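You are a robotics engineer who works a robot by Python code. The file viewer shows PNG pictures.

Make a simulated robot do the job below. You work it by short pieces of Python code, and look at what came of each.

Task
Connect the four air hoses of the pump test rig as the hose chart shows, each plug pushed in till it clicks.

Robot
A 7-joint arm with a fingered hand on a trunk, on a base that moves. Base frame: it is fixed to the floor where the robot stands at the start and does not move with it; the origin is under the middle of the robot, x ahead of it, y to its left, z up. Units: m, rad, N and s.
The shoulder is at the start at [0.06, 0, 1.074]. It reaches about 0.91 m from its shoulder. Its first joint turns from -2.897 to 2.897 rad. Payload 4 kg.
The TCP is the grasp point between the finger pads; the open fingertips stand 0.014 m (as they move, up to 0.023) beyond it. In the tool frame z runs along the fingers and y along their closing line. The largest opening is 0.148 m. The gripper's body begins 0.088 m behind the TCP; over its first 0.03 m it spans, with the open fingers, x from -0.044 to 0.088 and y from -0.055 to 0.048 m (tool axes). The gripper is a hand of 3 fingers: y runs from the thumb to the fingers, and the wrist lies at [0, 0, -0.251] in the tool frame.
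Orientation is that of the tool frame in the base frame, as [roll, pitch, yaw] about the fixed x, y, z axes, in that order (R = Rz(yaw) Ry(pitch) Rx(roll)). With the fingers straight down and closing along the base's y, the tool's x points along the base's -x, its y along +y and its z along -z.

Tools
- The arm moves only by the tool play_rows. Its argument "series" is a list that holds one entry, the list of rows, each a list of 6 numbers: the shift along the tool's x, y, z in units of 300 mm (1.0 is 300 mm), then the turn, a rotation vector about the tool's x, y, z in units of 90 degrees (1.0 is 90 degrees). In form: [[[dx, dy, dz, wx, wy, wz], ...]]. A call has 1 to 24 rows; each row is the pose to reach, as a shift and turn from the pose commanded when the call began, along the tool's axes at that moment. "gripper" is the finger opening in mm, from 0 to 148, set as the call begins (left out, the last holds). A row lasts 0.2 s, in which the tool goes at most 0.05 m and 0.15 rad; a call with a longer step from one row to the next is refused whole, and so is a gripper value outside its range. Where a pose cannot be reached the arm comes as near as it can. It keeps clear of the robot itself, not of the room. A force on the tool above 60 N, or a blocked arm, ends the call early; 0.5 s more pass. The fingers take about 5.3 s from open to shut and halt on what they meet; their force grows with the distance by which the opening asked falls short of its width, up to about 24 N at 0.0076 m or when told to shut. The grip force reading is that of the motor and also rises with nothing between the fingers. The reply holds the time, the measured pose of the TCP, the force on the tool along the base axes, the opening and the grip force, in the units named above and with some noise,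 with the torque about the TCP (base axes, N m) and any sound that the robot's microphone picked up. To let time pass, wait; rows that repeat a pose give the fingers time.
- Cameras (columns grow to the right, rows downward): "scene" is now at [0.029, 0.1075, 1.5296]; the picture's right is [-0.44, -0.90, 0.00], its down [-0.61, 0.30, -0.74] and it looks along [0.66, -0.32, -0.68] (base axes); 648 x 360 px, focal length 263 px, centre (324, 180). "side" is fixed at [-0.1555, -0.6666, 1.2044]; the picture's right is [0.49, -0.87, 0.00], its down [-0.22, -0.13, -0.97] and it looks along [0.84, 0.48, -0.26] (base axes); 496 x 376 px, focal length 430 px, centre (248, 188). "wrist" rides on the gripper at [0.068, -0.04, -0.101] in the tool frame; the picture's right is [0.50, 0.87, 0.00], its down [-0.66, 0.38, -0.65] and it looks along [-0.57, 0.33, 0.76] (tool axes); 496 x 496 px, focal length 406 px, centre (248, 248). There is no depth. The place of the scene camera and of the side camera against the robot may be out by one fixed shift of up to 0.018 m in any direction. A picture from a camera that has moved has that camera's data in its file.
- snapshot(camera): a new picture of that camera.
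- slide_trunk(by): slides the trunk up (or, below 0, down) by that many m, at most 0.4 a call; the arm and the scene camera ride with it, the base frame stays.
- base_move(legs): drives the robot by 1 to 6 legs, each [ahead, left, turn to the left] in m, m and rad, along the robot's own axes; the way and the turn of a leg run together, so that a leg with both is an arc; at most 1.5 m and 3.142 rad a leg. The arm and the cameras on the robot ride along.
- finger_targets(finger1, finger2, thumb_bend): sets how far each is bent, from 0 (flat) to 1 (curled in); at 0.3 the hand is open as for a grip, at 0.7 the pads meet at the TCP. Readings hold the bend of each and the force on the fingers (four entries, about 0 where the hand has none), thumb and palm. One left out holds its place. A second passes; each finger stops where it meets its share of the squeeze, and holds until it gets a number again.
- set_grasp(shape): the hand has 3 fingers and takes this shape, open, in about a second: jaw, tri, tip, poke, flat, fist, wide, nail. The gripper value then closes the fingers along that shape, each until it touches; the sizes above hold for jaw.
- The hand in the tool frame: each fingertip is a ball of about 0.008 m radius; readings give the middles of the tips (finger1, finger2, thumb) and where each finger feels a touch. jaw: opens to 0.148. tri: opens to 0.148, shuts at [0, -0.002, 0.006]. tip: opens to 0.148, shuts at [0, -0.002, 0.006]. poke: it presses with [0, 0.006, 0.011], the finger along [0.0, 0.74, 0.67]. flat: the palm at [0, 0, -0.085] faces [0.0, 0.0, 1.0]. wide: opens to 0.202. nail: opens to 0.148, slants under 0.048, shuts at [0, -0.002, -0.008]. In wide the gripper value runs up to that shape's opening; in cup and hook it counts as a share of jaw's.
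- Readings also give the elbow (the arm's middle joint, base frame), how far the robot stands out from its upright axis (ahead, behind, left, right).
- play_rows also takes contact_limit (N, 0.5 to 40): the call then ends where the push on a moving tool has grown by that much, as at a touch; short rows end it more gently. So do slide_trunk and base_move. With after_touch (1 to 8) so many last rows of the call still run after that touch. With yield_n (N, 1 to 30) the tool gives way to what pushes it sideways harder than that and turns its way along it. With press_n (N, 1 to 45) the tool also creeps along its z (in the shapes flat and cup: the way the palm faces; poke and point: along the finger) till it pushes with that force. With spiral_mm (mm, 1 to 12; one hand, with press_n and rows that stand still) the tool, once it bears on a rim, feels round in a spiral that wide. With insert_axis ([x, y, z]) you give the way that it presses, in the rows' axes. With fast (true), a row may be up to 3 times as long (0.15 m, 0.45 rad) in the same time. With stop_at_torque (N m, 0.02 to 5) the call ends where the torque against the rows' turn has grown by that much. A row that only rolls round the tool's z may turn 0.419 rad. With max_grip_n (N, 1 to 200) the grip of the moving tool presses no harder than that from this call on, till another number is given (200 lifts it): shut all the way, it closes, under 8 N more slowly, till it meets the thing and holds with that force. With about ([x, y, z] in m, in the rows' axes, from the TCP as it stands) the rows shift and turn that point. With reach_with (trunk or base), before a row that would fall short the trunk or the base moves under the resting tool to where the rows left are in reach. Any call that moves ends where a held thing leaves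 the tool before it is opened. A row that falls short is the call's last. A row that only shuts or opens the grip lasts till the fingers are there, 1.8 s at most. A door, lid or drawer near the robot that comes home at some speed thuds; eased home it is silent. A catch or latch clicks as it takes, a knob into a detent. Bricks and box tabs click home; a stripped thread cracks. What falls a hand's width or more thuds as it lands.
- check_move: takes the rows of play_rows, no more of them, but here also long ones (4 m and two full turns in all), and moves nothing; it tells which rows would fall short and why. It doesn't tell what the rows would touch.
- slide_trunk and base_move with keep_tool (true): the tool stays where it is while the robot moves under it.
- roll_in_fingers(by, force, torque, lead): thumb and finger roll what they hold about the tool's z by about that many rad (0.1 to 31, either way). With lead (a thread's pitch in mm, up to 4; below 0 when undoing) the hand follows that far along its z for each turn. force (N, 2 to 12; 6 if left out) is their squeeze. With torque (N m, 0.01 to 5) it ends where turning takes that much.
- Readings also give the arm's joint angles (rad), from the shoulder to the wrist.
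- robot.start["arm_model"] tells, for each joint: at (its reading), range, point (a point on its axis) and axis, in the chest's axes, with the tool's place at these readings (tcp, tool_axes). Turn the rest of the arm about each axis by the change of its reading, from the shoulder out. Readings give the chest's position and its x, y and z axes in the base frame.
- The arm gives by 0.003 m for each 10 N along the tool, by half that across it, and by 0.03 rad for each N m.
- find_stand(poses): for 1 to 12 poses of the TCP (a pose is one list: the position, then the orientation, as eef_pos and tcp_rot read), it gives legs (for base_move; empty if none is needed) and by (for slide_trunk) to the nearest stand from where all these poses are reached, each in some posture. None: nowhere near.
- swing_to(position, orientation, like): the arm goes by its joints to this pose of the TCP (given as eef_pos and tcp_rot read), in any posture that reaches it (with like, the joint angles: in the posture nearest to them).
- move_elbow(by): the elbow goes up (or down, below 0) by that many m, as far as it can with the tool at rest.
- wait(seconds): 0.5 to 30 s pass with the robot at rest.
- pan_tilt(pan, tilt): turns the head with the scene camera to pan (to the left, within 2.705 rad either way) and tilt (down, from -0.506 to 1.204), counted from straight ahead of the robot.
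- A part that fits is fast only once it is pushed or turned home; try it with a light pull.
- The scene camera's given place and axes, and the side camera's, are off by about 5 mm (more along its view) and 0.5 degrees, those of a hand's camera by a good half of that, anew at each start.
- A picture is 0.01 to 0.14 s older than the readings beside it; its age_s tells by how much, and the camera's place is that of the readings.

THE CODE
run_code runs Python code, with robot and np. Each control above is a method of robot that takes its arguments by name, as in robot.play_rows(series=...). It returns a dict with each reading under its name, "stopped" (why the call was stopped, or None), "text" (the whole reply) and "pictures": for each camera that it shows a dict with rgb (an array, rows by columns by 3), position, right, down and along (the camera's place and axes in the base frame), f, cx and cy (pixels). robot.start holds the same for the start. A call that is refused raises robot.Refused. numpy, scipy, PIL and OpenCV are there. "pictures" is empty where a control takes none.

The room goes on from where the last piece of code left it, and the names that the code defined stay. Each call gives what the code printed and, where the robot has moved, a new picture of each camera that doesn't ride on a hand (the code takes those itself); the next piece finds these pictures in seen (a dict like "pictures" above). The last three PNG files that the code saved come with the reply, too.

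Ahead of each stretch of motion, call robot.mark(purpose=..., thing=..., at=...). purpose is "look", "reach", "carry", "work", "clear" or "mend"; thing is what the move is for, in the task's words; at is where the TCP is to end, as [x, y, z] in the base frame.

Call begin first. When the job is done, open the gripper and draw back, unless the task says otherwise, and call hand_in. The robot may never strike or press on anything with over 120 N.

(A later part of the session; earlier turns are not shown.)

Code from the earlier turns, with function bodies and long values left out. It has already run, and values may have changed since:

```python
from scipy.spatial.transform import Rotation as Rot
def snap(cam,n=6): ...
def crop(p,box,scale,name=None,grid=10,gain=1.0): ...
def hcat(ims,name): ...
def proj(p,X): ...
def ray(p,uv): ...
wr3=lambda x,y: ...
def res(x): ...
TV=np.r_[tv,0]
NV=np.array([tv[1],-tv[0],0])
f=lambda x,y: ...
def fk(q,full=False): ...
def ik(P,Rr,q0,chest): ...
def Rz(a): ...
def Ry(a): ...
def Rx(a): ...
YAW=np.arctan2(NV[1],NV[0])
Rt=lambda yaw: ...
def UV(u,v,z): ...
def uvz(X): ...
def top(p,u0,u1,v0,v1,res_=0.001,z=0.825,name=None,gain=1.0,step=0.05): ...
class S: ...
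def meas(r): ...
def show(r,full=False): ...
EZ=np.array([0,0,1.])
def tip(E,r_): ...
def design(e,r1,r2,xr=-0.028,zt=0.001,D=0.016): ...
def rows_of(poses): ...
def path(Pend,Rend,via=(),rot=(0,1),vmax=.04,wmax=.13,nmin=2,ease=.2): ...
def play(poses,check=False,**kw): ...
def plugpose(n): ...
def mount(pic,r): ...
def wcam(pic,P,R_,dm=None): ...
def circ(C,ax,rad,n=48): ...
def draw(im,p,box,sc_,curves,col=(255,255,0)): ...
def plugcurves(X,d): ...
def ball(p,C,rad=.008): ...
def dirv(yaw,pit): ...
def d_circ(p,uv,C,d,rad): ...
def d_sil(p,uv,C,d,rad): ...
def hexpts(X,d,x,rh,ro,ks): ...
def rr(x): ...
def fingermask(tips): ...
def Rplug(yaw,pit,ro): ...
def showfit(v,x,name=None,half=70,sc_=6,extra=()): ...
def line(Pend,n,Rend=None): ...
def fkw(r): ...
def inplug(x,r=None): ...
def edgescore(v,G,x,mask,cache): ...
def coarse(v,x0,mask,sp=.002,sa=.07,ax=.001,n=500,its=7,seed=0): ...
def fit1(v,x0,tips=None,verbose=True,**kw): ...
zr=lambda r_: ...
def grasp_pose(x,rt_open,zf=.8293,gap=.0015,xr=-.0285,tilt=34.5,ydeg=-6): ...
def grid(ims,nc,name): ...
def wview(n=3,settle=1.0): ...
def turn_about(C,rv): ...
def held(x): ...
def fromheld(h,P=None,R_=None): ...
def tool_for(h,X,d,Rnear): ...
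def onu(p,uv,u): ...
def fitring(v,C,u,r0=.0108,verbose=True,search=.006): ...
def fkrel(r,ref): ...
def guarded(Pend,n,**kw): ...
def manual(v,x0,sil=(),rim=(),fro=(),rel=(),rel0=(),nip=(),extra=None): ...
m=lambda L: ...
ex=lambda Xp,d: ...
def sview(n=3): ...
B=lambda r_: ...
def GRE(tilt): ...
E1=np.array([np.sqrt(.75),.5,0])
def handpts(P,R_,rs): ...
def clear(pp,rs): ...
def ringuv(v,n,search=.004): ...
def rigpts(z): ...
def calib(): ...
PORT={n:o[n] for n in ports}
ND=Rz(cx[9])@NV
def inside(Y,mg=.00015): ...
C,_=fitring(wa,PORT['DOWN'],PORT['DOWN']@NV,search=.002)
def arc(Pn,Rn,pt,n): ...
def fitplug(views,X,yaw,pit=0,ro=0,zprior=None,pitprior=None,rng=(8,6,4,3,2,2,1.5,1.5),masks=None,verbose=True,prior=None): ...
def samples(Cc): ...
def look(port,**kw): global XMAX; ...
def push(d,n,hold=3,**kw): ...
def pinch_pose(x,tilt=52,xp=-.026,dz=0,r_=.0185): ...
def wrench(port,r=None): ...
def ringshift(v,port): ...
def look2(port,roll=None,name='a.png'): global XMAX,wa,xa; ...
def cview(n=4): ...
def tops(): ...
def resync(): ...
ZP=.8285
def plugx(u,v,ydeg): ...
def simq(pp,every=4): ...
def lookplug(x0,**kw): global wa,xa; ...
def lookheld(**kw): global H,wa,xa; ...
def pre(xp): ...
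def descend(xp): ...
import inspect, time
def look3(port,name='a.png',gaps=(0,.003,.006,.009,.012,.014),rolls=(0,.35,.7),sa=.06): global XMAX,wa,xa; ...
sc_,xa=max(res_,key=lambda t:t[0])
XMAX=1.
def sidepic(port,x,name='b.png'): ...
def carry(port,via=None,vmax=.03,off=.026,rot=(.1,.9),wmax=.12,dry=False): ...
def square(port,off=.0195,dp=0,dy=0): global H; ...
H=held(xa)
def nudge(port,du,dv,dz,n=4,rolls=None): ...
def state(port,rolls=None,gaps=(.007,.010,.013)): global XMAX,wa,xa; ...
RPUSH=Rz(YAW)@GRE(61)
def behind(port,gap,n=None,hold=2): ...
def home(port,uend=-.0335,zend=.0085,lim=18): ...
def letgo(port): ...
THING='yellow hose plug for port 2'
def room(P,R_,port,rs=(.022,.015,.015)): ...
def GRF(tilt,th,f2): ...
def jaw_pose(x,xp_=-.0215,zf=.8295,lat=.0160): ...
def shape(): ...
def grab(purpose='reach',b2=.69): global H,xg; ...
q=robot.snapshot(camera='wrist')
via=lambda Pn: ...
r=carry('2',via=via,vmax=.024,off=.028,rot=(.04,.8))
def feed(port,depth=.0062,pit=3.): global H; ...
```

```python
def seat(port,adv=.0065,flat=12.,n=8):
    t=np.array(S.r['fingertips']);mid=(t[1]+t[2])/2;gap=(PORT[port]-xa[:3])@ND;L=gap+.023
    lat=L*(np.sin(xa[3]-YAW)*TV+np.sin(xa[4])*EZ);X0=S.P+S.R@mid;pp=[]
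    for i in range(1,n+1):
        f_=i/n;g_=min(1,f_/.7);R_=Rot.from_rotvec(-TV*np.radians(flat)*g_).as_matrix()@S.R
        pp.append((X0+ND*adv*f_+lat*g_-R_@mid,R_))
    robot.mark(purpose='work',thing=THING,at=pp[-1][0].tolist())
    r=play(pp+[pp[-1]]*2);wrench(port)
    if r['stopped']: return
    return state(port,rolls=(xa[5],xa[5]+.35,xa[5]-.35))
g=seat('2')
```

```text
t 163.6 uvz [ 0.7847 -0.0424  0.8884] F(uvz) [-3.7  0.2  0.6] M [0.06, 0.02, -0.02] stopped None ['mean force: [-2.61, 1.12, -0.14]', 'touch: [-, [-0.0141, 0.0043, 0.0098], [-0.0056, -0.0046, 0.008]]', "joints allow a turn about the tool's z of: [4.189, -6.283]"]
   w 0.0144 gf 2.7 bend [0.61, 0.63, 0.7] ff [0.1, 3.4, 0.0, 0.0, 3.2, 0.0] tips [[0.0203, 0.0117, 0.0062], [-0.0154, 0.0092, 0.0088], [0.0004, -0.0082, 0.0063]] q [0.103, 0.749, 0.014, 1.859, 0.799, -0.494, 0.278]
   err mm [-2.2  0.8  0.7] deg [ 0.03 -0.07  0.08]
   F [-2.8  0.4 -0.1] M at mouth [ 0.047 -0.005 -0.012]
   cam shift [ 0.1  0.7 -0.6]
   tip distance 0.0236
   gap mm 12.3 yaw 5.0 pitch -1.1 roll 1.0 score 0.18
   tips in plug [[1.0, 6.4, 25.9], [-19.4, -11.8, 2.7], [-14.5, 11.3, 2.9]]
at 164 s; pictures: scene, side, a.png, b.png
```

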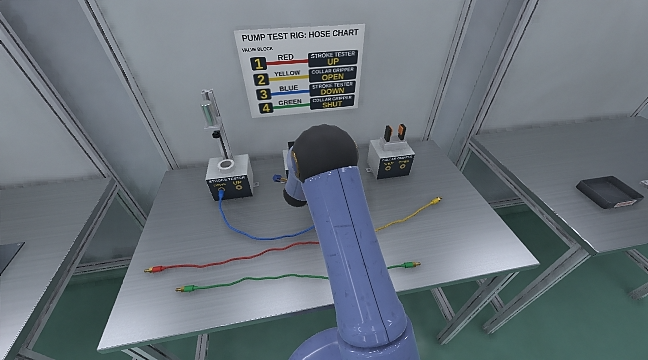

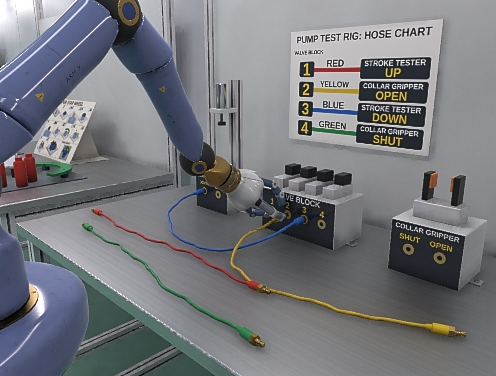

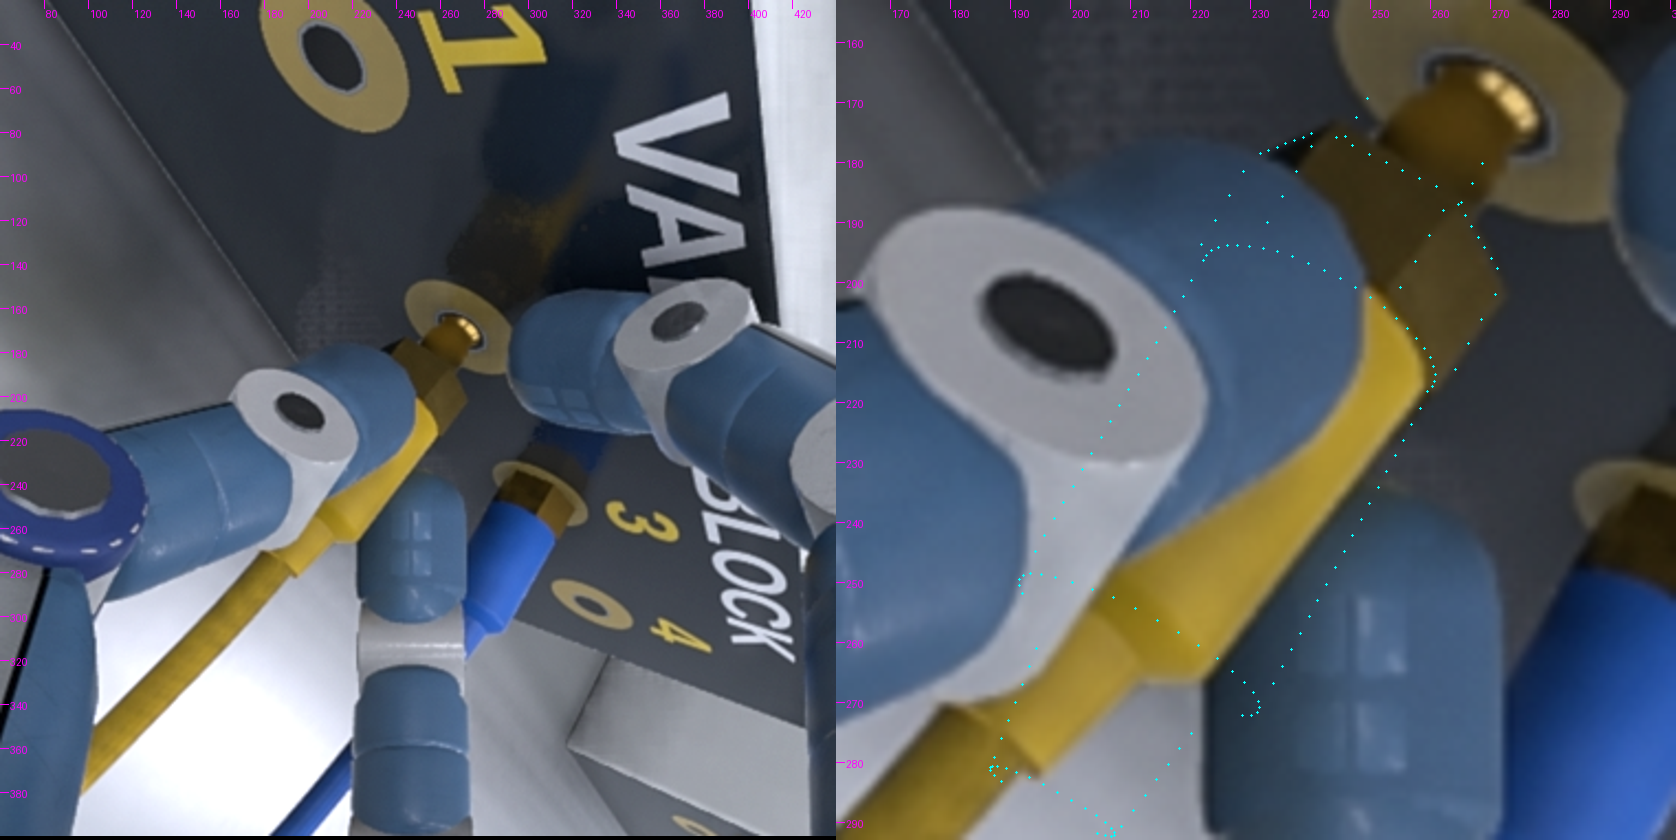

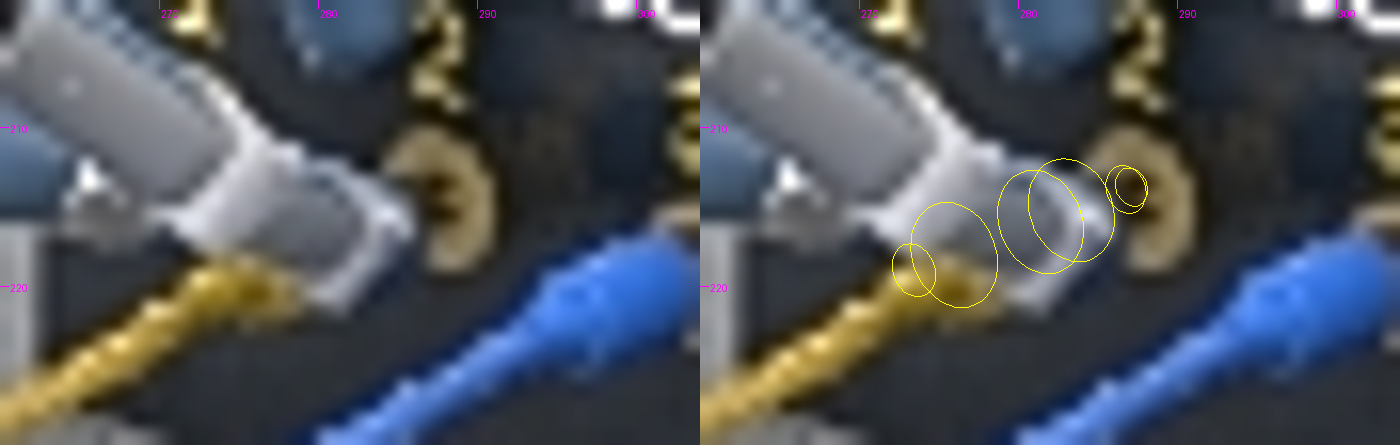

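```python
x=np.r_[PORT['2']-.0118*ND-[0,0,.001],YAW+np.radians(2),np.radians(5),0];H=held(x)
d=dirv(YAW+np.radians(8),np.radians(-2));Pn,Rn=tool_for(H,UV(.772,-.012,ZP+.001),d,S.R)
pp=path(Pn,Rn,via=[S.P-.022*ND,Pn+[0,0,.022]],vmax=.009,rot=(.15,.9));clear(pp,[.024,.018,.008])
robot.mark(purpose='mend',thing=THING,at=Pn.tolist())
r=play(pp)
if r['stopped']: resync()
else: lookheld(sp=.003,sa=.1)
```

```text
rows 11 lowest body 0.867 ('palm', 10) lowest 0.828 ('th', 10) max u 0.812 ('f1', 0)
t 165.0 uvz [ 0.7606 -0.0267  0.878 ] F(uvz) [-0.3 -2.8  2. ] M [-0.05, 0.04, -0.05] stopped stopped in row 6: the held thing left the tool; the commanded pose is now the measured one ['touch: [-, [-0.0117, 0.004, 0.0169], -]', "joints allow a turn about the tool's z of: [4.189, -6.283]", 'stopped in row 6: the held thing left the tool; the commanded pose is now the measured one']
   w 0.0161 gf 1.8 bend [0.61, 0.67, 0.69] ff [0.0, 2.7, 0.1, 0.0, 0.1, 0.0] tips [[0.0203, 0.0117, 0.0062], [-0.0103, 0.0085, 0.0073], [0.0, -0.0098, 0.0058]] q [0.079, 0.723, 0.023, 1.929, 0.799, -0.496, 0.271]
   err mm [  5.5 -19.5  33.5] deg [ 0.37 -4.58 -3.85]
at 165 s; pictures: scene, side
```

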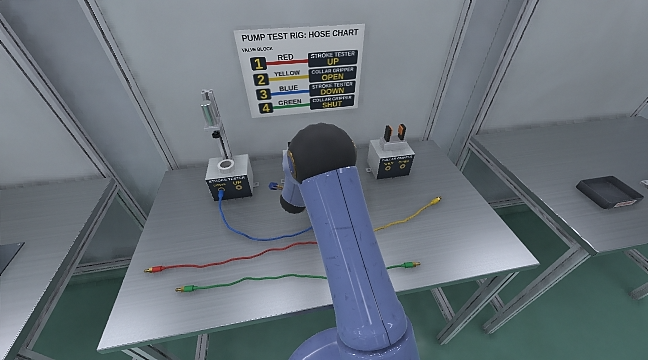

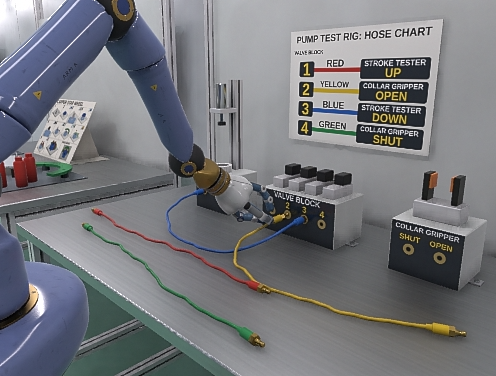

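```python
wa=wview();crop(wa,(100,40,420,360),3,name='a.png',grid=20,gain=1.3)
sidepic('2',np.r_[PORT['2']-.0118*ND-[0,0,.001],YAW,np.radians(5),0])
print([(uvz(S.P+S.R@t-PORT['2'])*1000).round(1) for t in np.array(S.r['fingertips'])],(uvz(S.P+S.R@[-0.0117, 0.004, 0.0169]-PORT['2'])*1000).round(1))
```

```text
[array([-36.6,  25.7,  16.1]), array([-54.3,   8.8,  -2.5]), array([-55. ,  29.4,  -6.7])] [-49.2   9.6 -11.8]
at 165 s; pictures: a.png, b.png
```

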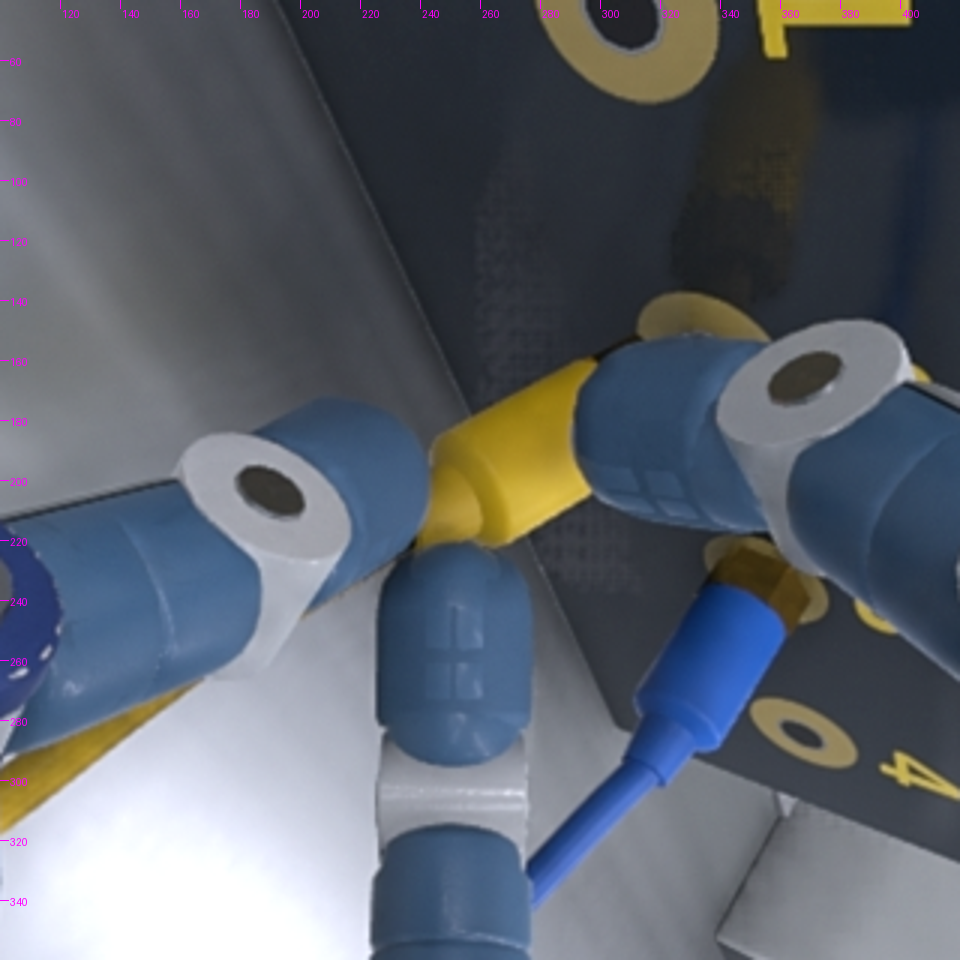

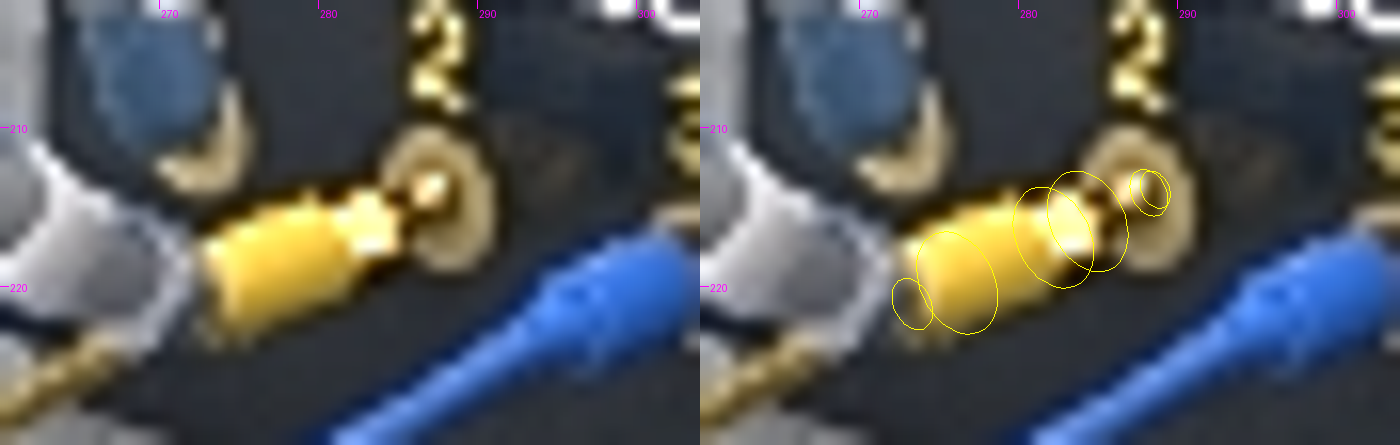

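```python
def lowmid(r_): return EZ*.0055-E1*r_/2
Pn=PORT['2']-.055*ND+.008*TV-.005*EZ-RPUSH@lowmid(.0185)
n=max(5,int(np.ceil(Rot.from_matrix(RPUSH@S.R.T).magnitude()/.07)));pp=[(S.P,S.R)]+arc(Pn,RPUSH,lowmid(.0185),n);clear(pp,[.0185]*3)
robot.mark(purpose='mend',thing=THING,at=Pn.tolist())
r=play(pp,gripper=22)
def loose(port,gaps=(.009,.012),starts=((0,8),(-7,14),(7,14),(0,20)),rolls=(0,.5),name='a.png'):
    """plug standing by itself in the mouth"""
    global wa,xa,XMAX
    time.sleep(.7);pic=snap('wrist',3);v=wcam(pic,S.P,S.R);e=np.zeros(3)
    try:
        C,_=fitring(v,PORT[port],PORT[port]@NV,search=.0021,verbose=False);d=ray(v,proj(v,C));e=PORT[port]-C;e-=d*(e@d)
        if np.linalg.norm(e)>.003: e*=0
    except Exception as ex_: print('no ring')
    M_=PORT[port]-e;wa=v;mask=fingermask(S.r['fingertips']);res_=[]
    for gap in gaps:
      for yw,pit in starts:
       for ro in rolls:
        XMAX=gap+.0005;a=YAW+np.radians(yw),np.radians(pit);x0=np.r_[M_-gap*dirv(*a),a,ro]
        x=coarse(v,x0,mask,sp=.001,sa=.07,ax=.0012,n=150,its=5)
        pr=lambda x:np.repeat(np.cross(M_+.0015*ND-x[:3],dirv(*x[3:5]))/.001,12)
        x=fitplug([v],x[:3],*x[3:],masks=[mask],rng=(1.5,1.5,1.25,1.25),verbose=False,prior=pr);res_.append((fitplug.score,x))
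    sc_,xa=max(res_,key=lambda t:t[0]);gap=(M_-xa[:3])@ND;XMAX=gap+.0005
    print('   shift',(uvz(e)*1000).round(1),'gap mm',round(gap*1000,1),'yaw',np.degrees(xa[3]-YAW).round(1),'pitch',np.degrees(xa[4]).round(1),'roll',np.degrees(xa[5]).round(0),'score',round(sc_,2));inplug(xa)
    hcat([crop(v,(60,20,440,400),2.2,grid=20,gain=1.3),showfit(v,xa,half=70)],name);XMAX=1.;sidepic(port,xa)
    return gap
if r['stopped']: resync()
g=loose('2',gaps=(.012,))
```

```text
rows 6 lowest body 0.881 ('palm', 5) lowest 0.856 ('thD', 0) max u 0.785 ('f1', 0)
t 167.2 uvz [ 0.7627 -0.04    0.8812] F(uvz) [ 0.   0.2 -0.2] M [0.01, -0.01, 0.01] stopped None ["joints allow a turn about the tool's z of: [4.014, -6.283]"]
   w 0.0219 gf 0.1 bend [0.64, 0.64, 0.64] ff [0.0, 0.0, 0.1, 0.0, 0.0, 0.0] tips [[0.0157, 0.0102, 0.0061], [-0.0174, 0.0104, 0.0058], [0.0002, -0.0191, 0.0056]] q [0.438, 0.775, 0.29, 2.051, 0.194, -0.75, 0.745]
   err mm [ 1.3  1.8 -0.3] deg [-0.21  0.14 -0.07]
   shift [ 0.3  1.  -0.5] gap mm 14.5 yaw -9.1 pitch 15.0 roll 15.0 score 0.59
   f1 [-19.7   1.   29. ] rho 29.0 elev 88.0
   f2 [-37.1 -17.7   8. ] rho 19.4 elev 24.0
   th [-42.1  16.2   9.9] rho 19.0 elev 31.0
at 167 s; pictures: scene, side, a.png, b.png
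```

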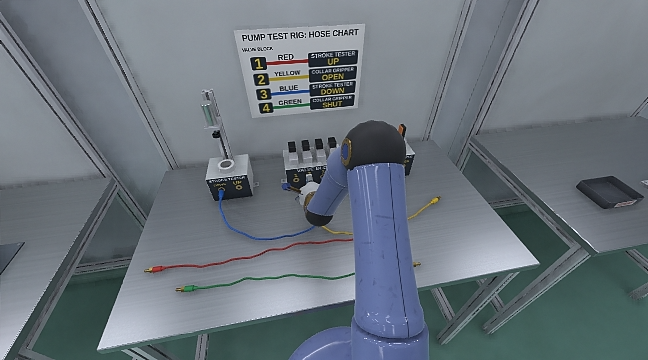

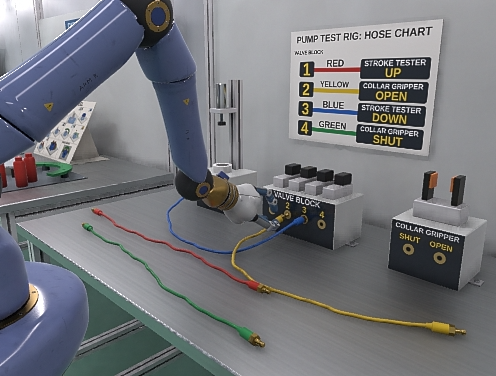

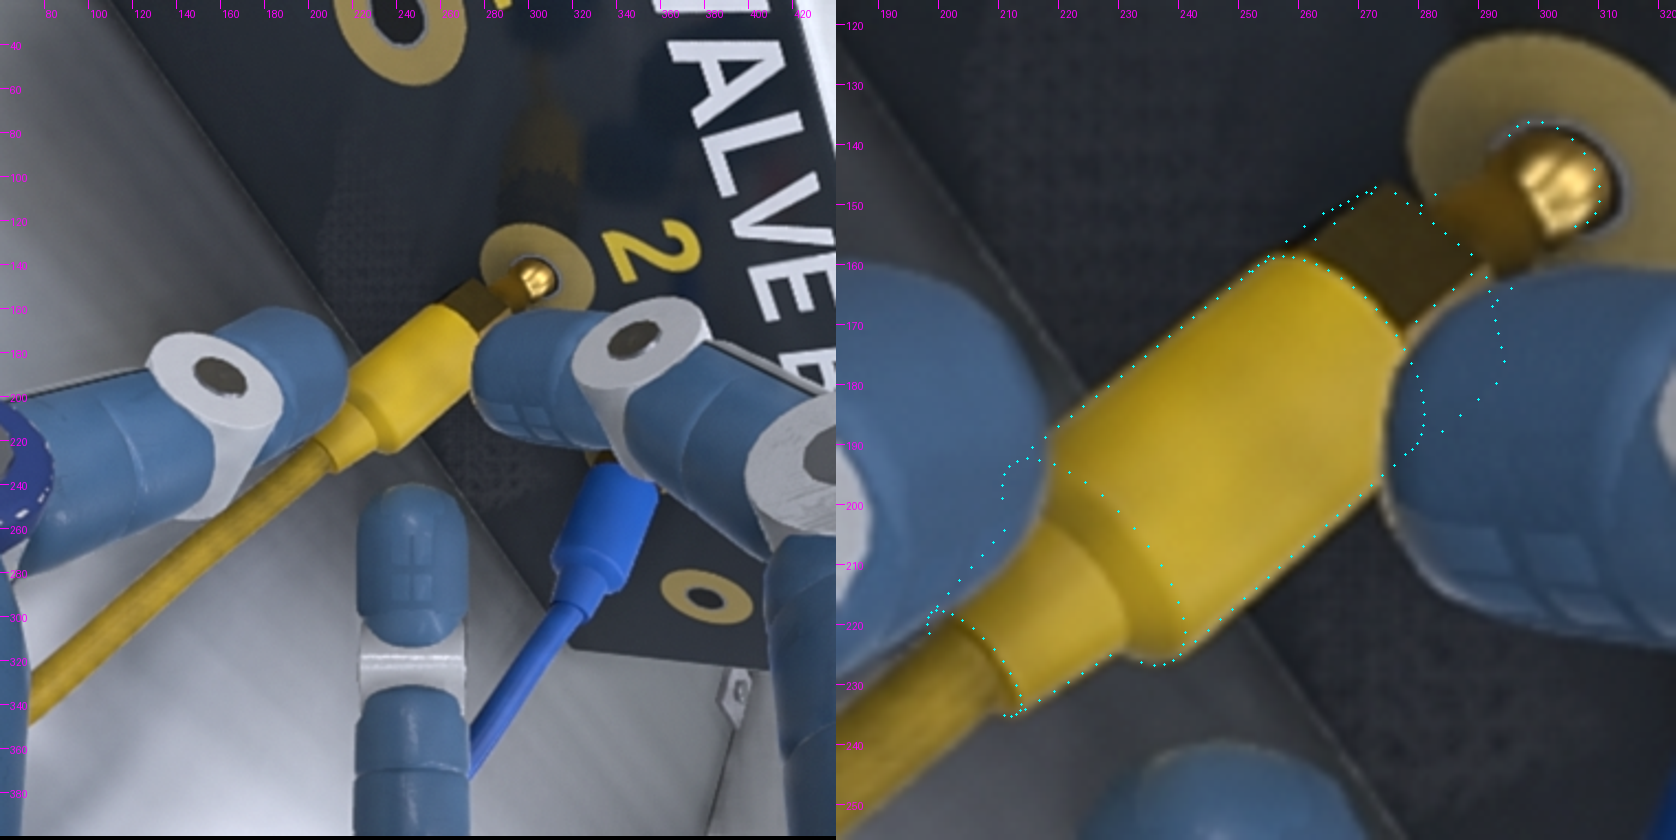

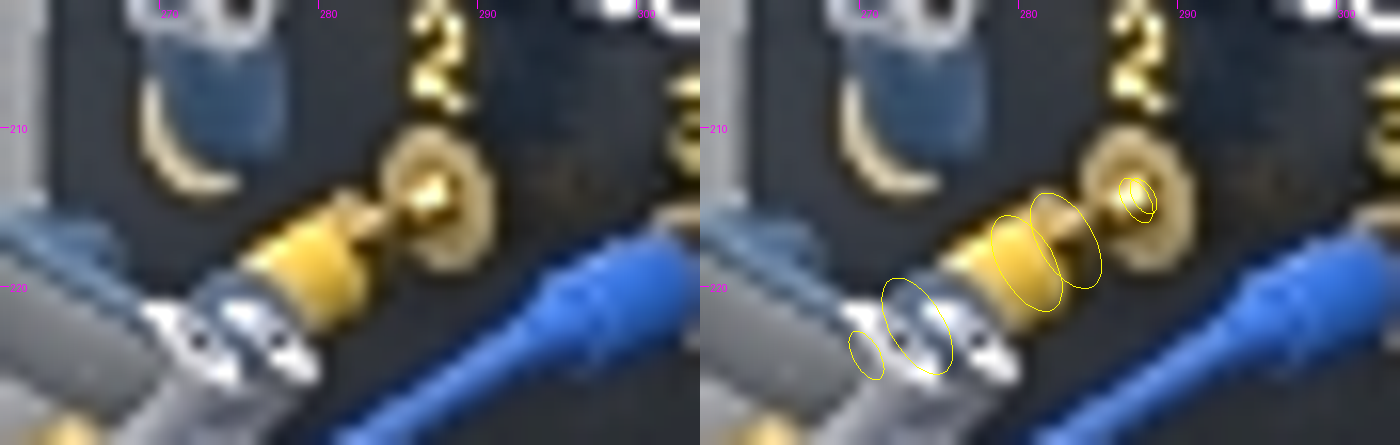

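```python
a=YAW+np.radians(-7.3),np.radians(17.3);M2=PORT['2']-np.array([0,0,-.0005])-.001*TV
xl=np.r_[M2+.0015*ND-.0158*dirv(*a),a,0]
Pn=xl[:3]+Rplug(*a,0)@[-.0375,0,-.0052]-RPUSH@lowmid(.0097)
print(uvz(Pn-S.P),uvz(Pn-PORT['2']));pp=line(Pn,4);clear(pp,[.019]*3)
robot.mark(purpose='mend',thing=THING,at=Pn.tolist())
r=play(pp,max_grip_n=8)
r=robot.finger_targets(finger2=.692,thumb_bend=.68);show(r)
g=loose('2',gaps=(.013,),starts=((-7,17),(-3,12)),rolls=(xa[5],))
```

```text
[ 0.0054 -0.0026 -0.0192] [-0.0499  0.0053 -0.0134]
rows 4 lowest body 0.862 ('palm', 3) lowest 0.843 ('f2D', 3) max u 0.789 ('f1', 3)
t 168.3 uvz [ 0.7685 -0.0447  0.8624] F(uvz) [-1.3 -0.1  0.6] M [-0.04, 0.02, 0.0] stopped None ['touch: [[0.0126, 0.013, 0.0148], -, -]', "joints allow a turn about the tool's z of: [4.014, -6.109]"]
   w 0.0219 gf 0.0 bend [0.64, 0.64, 0.64] ff [0.4, 0.0, 0.1, 0.0, 0.0, 0.1] tips [[0.0157, 0.0102, 0.0061], [-0.0174, 0.0104, 0.0058], [0.0002, -0.0191, 0.0056]] q [0.442, 0.834, 0.283, 2.016, 0.169, -0.771, 0.749]
   err mm [ 1.7 -0.4  0.1] deg [-0.21  0.14 -0.07]
t 169.6 uvz [ 0.7681 -0.0447  0.8625] F(uvz) [-1.6 -0.4 -0.1] M [0.0, 0.0, -0.01] stopped None ['mean force: [-0.44, -0.08, 0.44]', 'touch: [[0.0159, 0.0101, 0.0158], [-0.0065, 0.0065, 0.0105], [-0.0032, -0.0062, 0.007]]']
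   w 0.0127 gf 2.1 bend [0.63, 0.66, 0.68] ff [1.1, 1.4, 0.1, 0.0, 1.1, 0.0] tips [[0.0169, 0.0098, 0.0059], [-0.0117, 0.0072, 0.0087], [0.0001, -0.0121, 0.0063]] q [0.442, 0.834, 0.283, 2.018, 0.169, -0.773, 0.749]
   err mm [ 1.3 -0.4  0.2] deg [-0.21  0.14 -0.07]
   shift [0.2 0.2 0.1] gap mm 14.7 yaw -8.0 pitch 18.5 roll 29.0 score 0.55
   f1 [-17.6   0.3  12.6] rho 12.6 elev 89.0
   f2 [-33.2 -13.   -7.7] rho 15.1 elev -30.0
   th [-37.4   9.1  -4.5] rho 10.2 elev -26.0
at 170 s; pictures: scene, side, a.png, b.png
```

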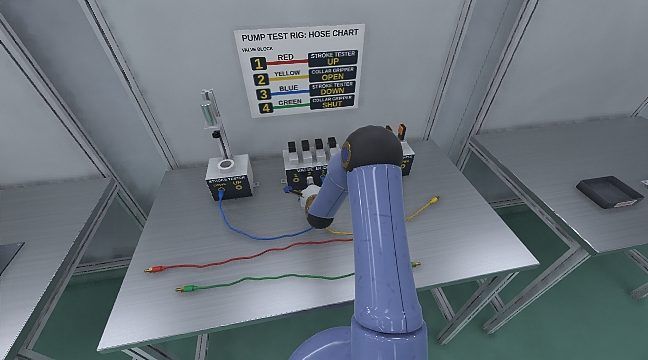

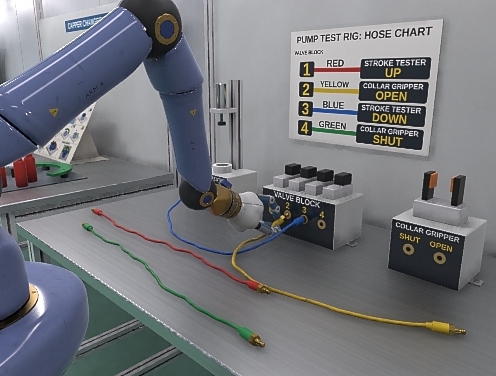

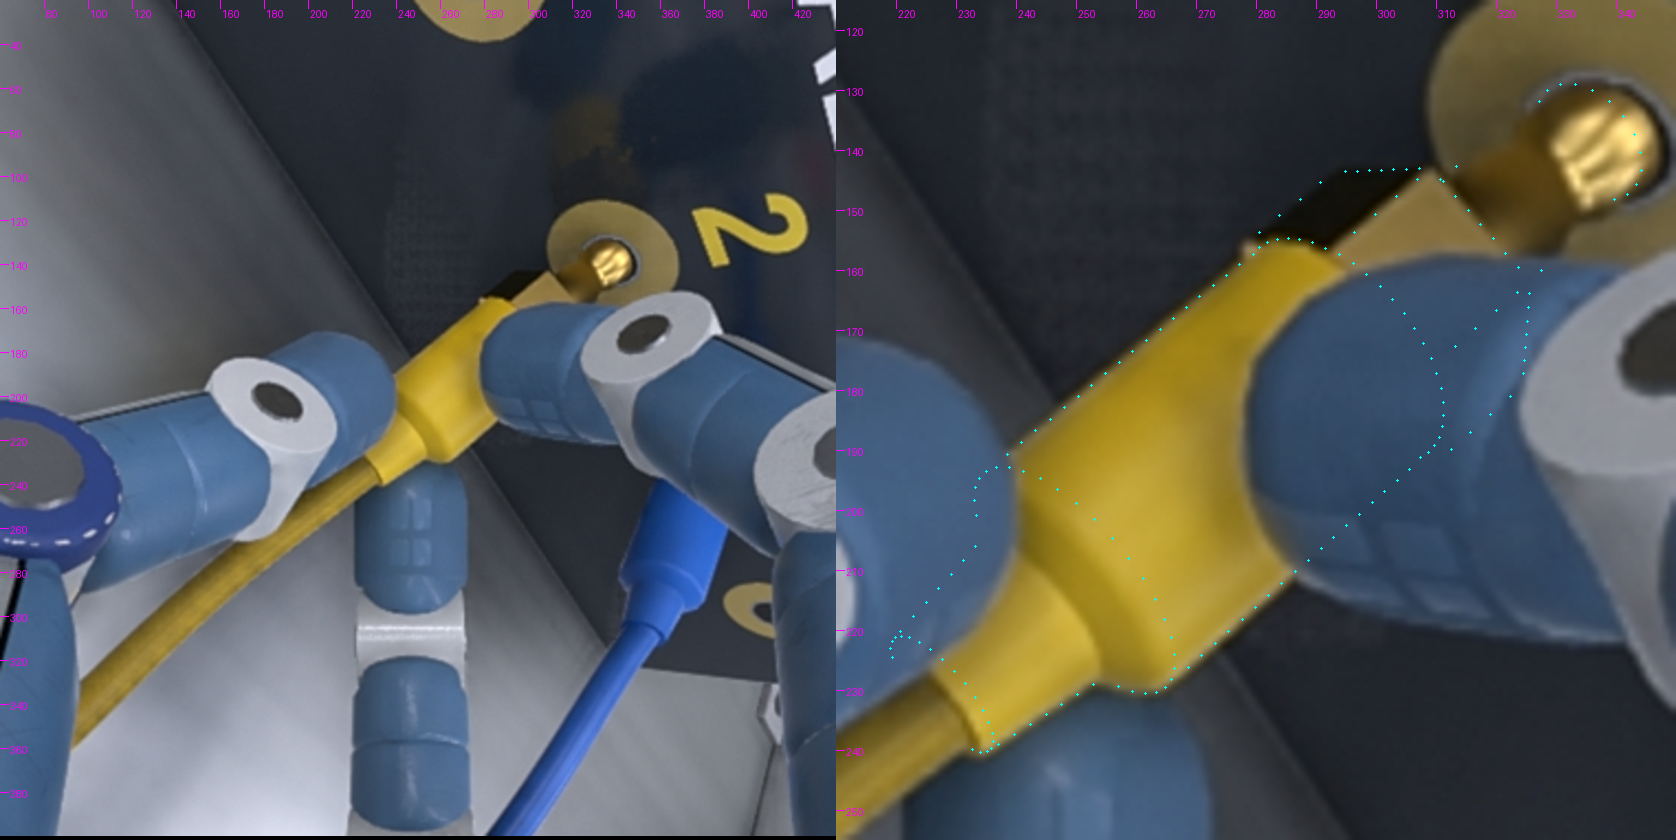

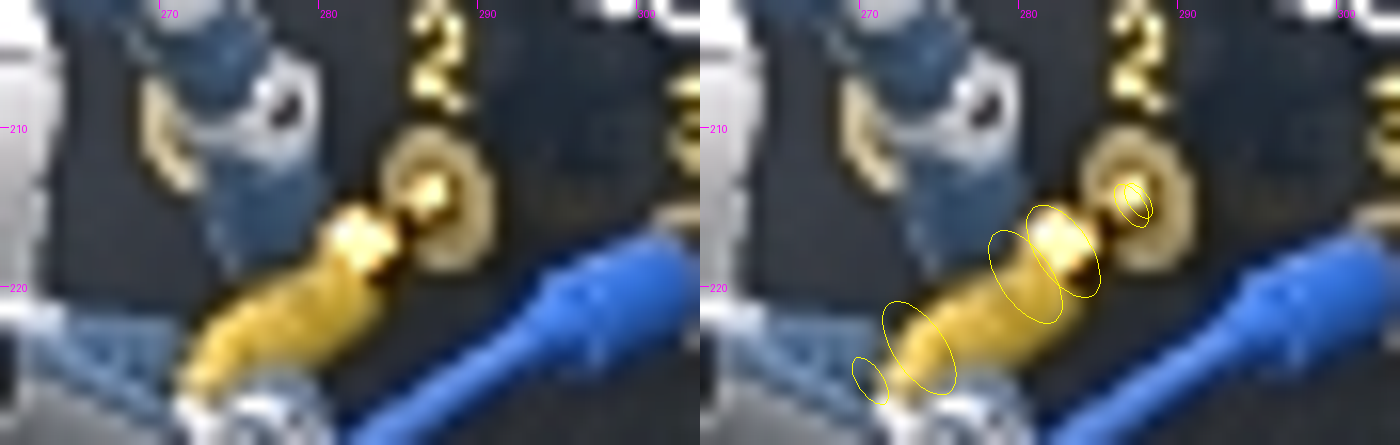

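```python
t=np.array(S.r['fingertips']);mid=(t[1]+t[2])/2;a0=S.P+S.R@mid-PORT['2'];r0=np.linalg.norm(a0);a1=-.0485*ND-.0025*EZ-.0005*TV;r1=np.linalg.norm(a1);print(r0,r1)
pp=[]
for f_ in np.linspace(0,1,9)[1:]:
    d=a0/r0*(1-f_)+a1/r1*f_;pp.append((PORT['2']+d/np.linalg.norm(d)*(r0+(r1-r0)*f_**.7)-S.R@mid,S.R))
robot.mark(purpose='mend',thing=THING,at=pp[-1][0].tolist())
r=play(pp+[pp[-1]]*2);wrench('2')
if r['stopped']: resync()
g=loose('2',gaps=(.011,.013),starts=((0,0),(-3,8)),rolls=(xa[5],xa[5]+.5))
```

```text
0.05174021541415366 0.04856845349051248
t 171.7 uvz [ 0.7644 -0.0491  0.8811] F(uvz) [-1.5 -0.3  0.1] M [0.03, 0.03, -0.06] stopped None ['mean force: [-2.46, -0.19, -1.3]', 'touch: [-, [-0.0048, 0.0028, 0.0097], [-0.0022, -0.0061, 0.0046]]', "joints allow a turn about the tool's z of: [4.014, -6.283]"]
   w 0.0138 gf 3.3 bend [0.63, 0.69, 0.67] ff [0.1, 3.9, 0.0, 0.1, 2.2, 0.0] tips [[0.0169, 0.0098, 0.0059], [-0.0095, 0.0061, 0.0063], [-0.0002, -0.013, 0.0063]] q [0.456, 0.775, 0.286, 2.042, 0.171, -0.737, 0.752]
   err mm [-0.2  0.4 -1.2] deg [-0.21  0.14 -0.07]
   F [-2.3 -0.8 -1.3] M at mouth [ 0.025 -0.044 -0.015]
   shift [ 0.1  0.4 -0.2] gap mm 11.1 yaw -1.0 pitch 0.4 roll 66.0 score 0.62
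   f1 [-26.1  -0.5  20.9] rho 20.9 elev 89.0
   f2 [-37.7 -10.7  -0.8] rho 10.7 elev -4.0
   th [-38.8  10.5  -2.1] rho 10.7 elev -11.0
at 172 s; pictures: scene, side, a.png, b.png
```

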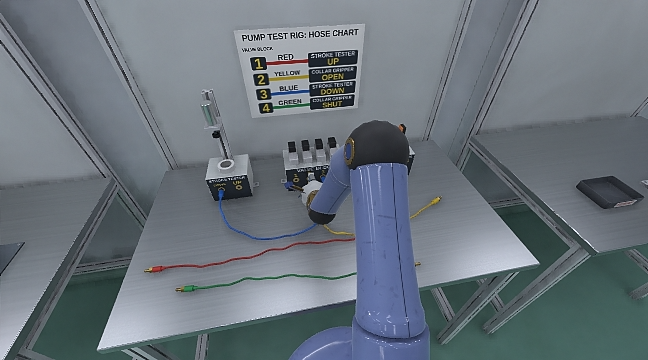

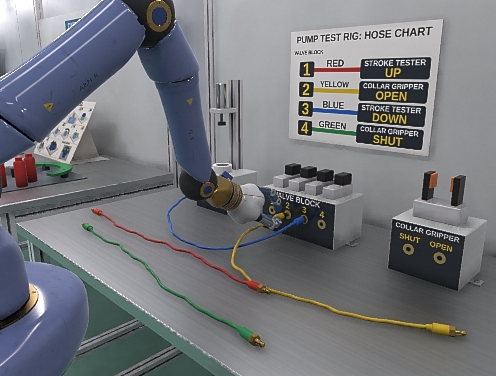

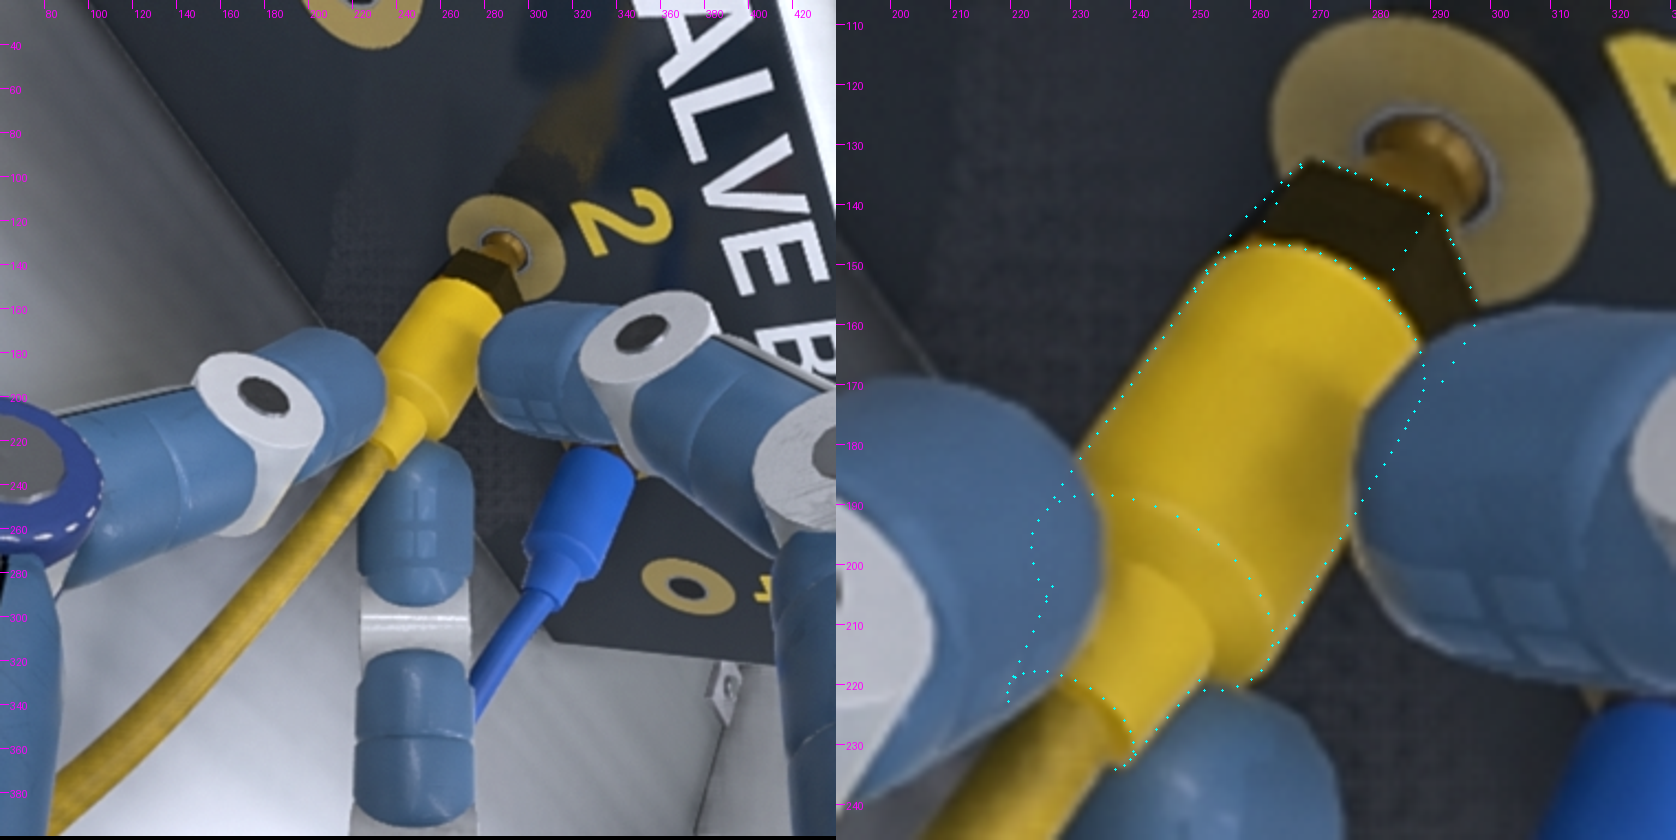

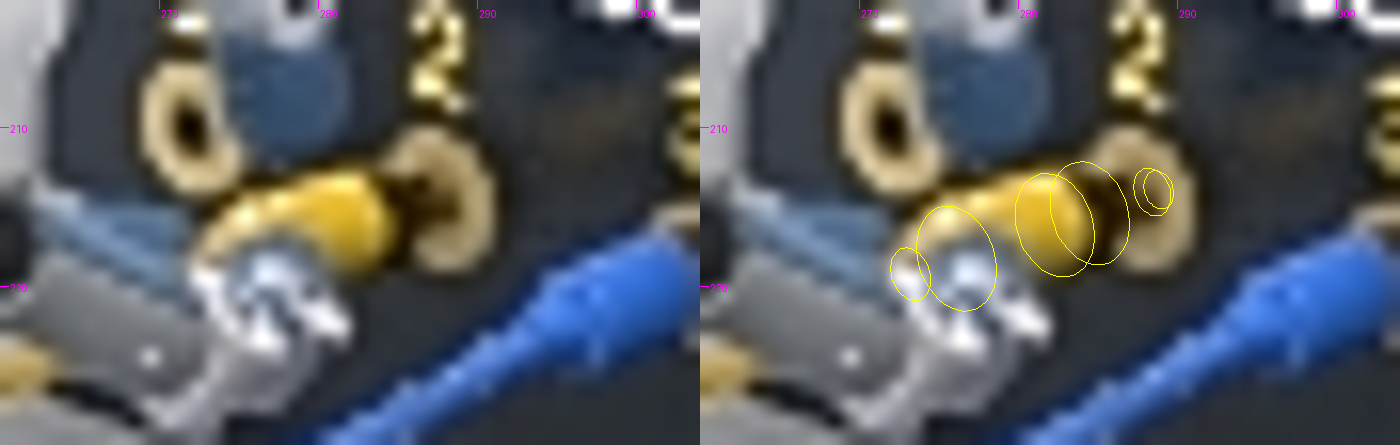

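```python
Pe=S.P+.0175*ND-.0004*TV+.0008*EZ
robot.mark(purpose='work',thing=THING,at=Pe.tolist())
pp=line(Pe,10);r=play(pp+[pp[-1]]*2);wrench('2')
if r['stopped']: resync()
g=look3('2',gaps=(0,.002,.005),rolls=(0,.35,.7));inplug(xa);sidepic('2',xa)
```

```text
t 174.4 uvz [ 0.7792 -0.0508  0.8824] F(uvz) [-10.3  -1.   -0.9] M [0.0, 0.12, 0.0] stopped None ['mean force: [-10.09, 2.68, -0.91]', 'touch: [-, [-0.0077, 0.0044, 0.0099], [-0.0003, -0.007, 0.0092]]', "joints allow a turn about the tool's z of: [4.014, -6.283]", 'heard: snap']
   w 0.0124 gf 6.2 bend [0.63, 0.67, 0.68] ff [0.1, 7.3, 0.0, 0.0, 5.2, 0.0] tips [[0.0169, 0.0098, 0.0059], [-0.0118, 0.0061, 0.0075], [0.0, -0.0129, 0.0066]] q [0.45, 0.791, 0.281, 1.986, 0.178, -0.691, 0.742]
   err mm [-3.  -1.  -0.7] deg [-0.13  0.42  0.  ]
   F [-10.4  -0.1  -0.9] M at mouth [-0.03   0.012 -0.01 ]
   cam shift [ 0.2  0.8 -0.4]
   gap mm 0.0 yaw 0.7 pitch -0.3 roll 20.0 score 0.62
   f1 [-20.   -0.   21.5] rho 21.5 elev 90.0
   f2 [-31.6 -11.   -2.7] rho 11.4 elev -14.0
   th [-31.7  11.3  -1.6] rho 11.4 elev -8.0
at 174 s; pictures: scene, side, a.png, b.png
```

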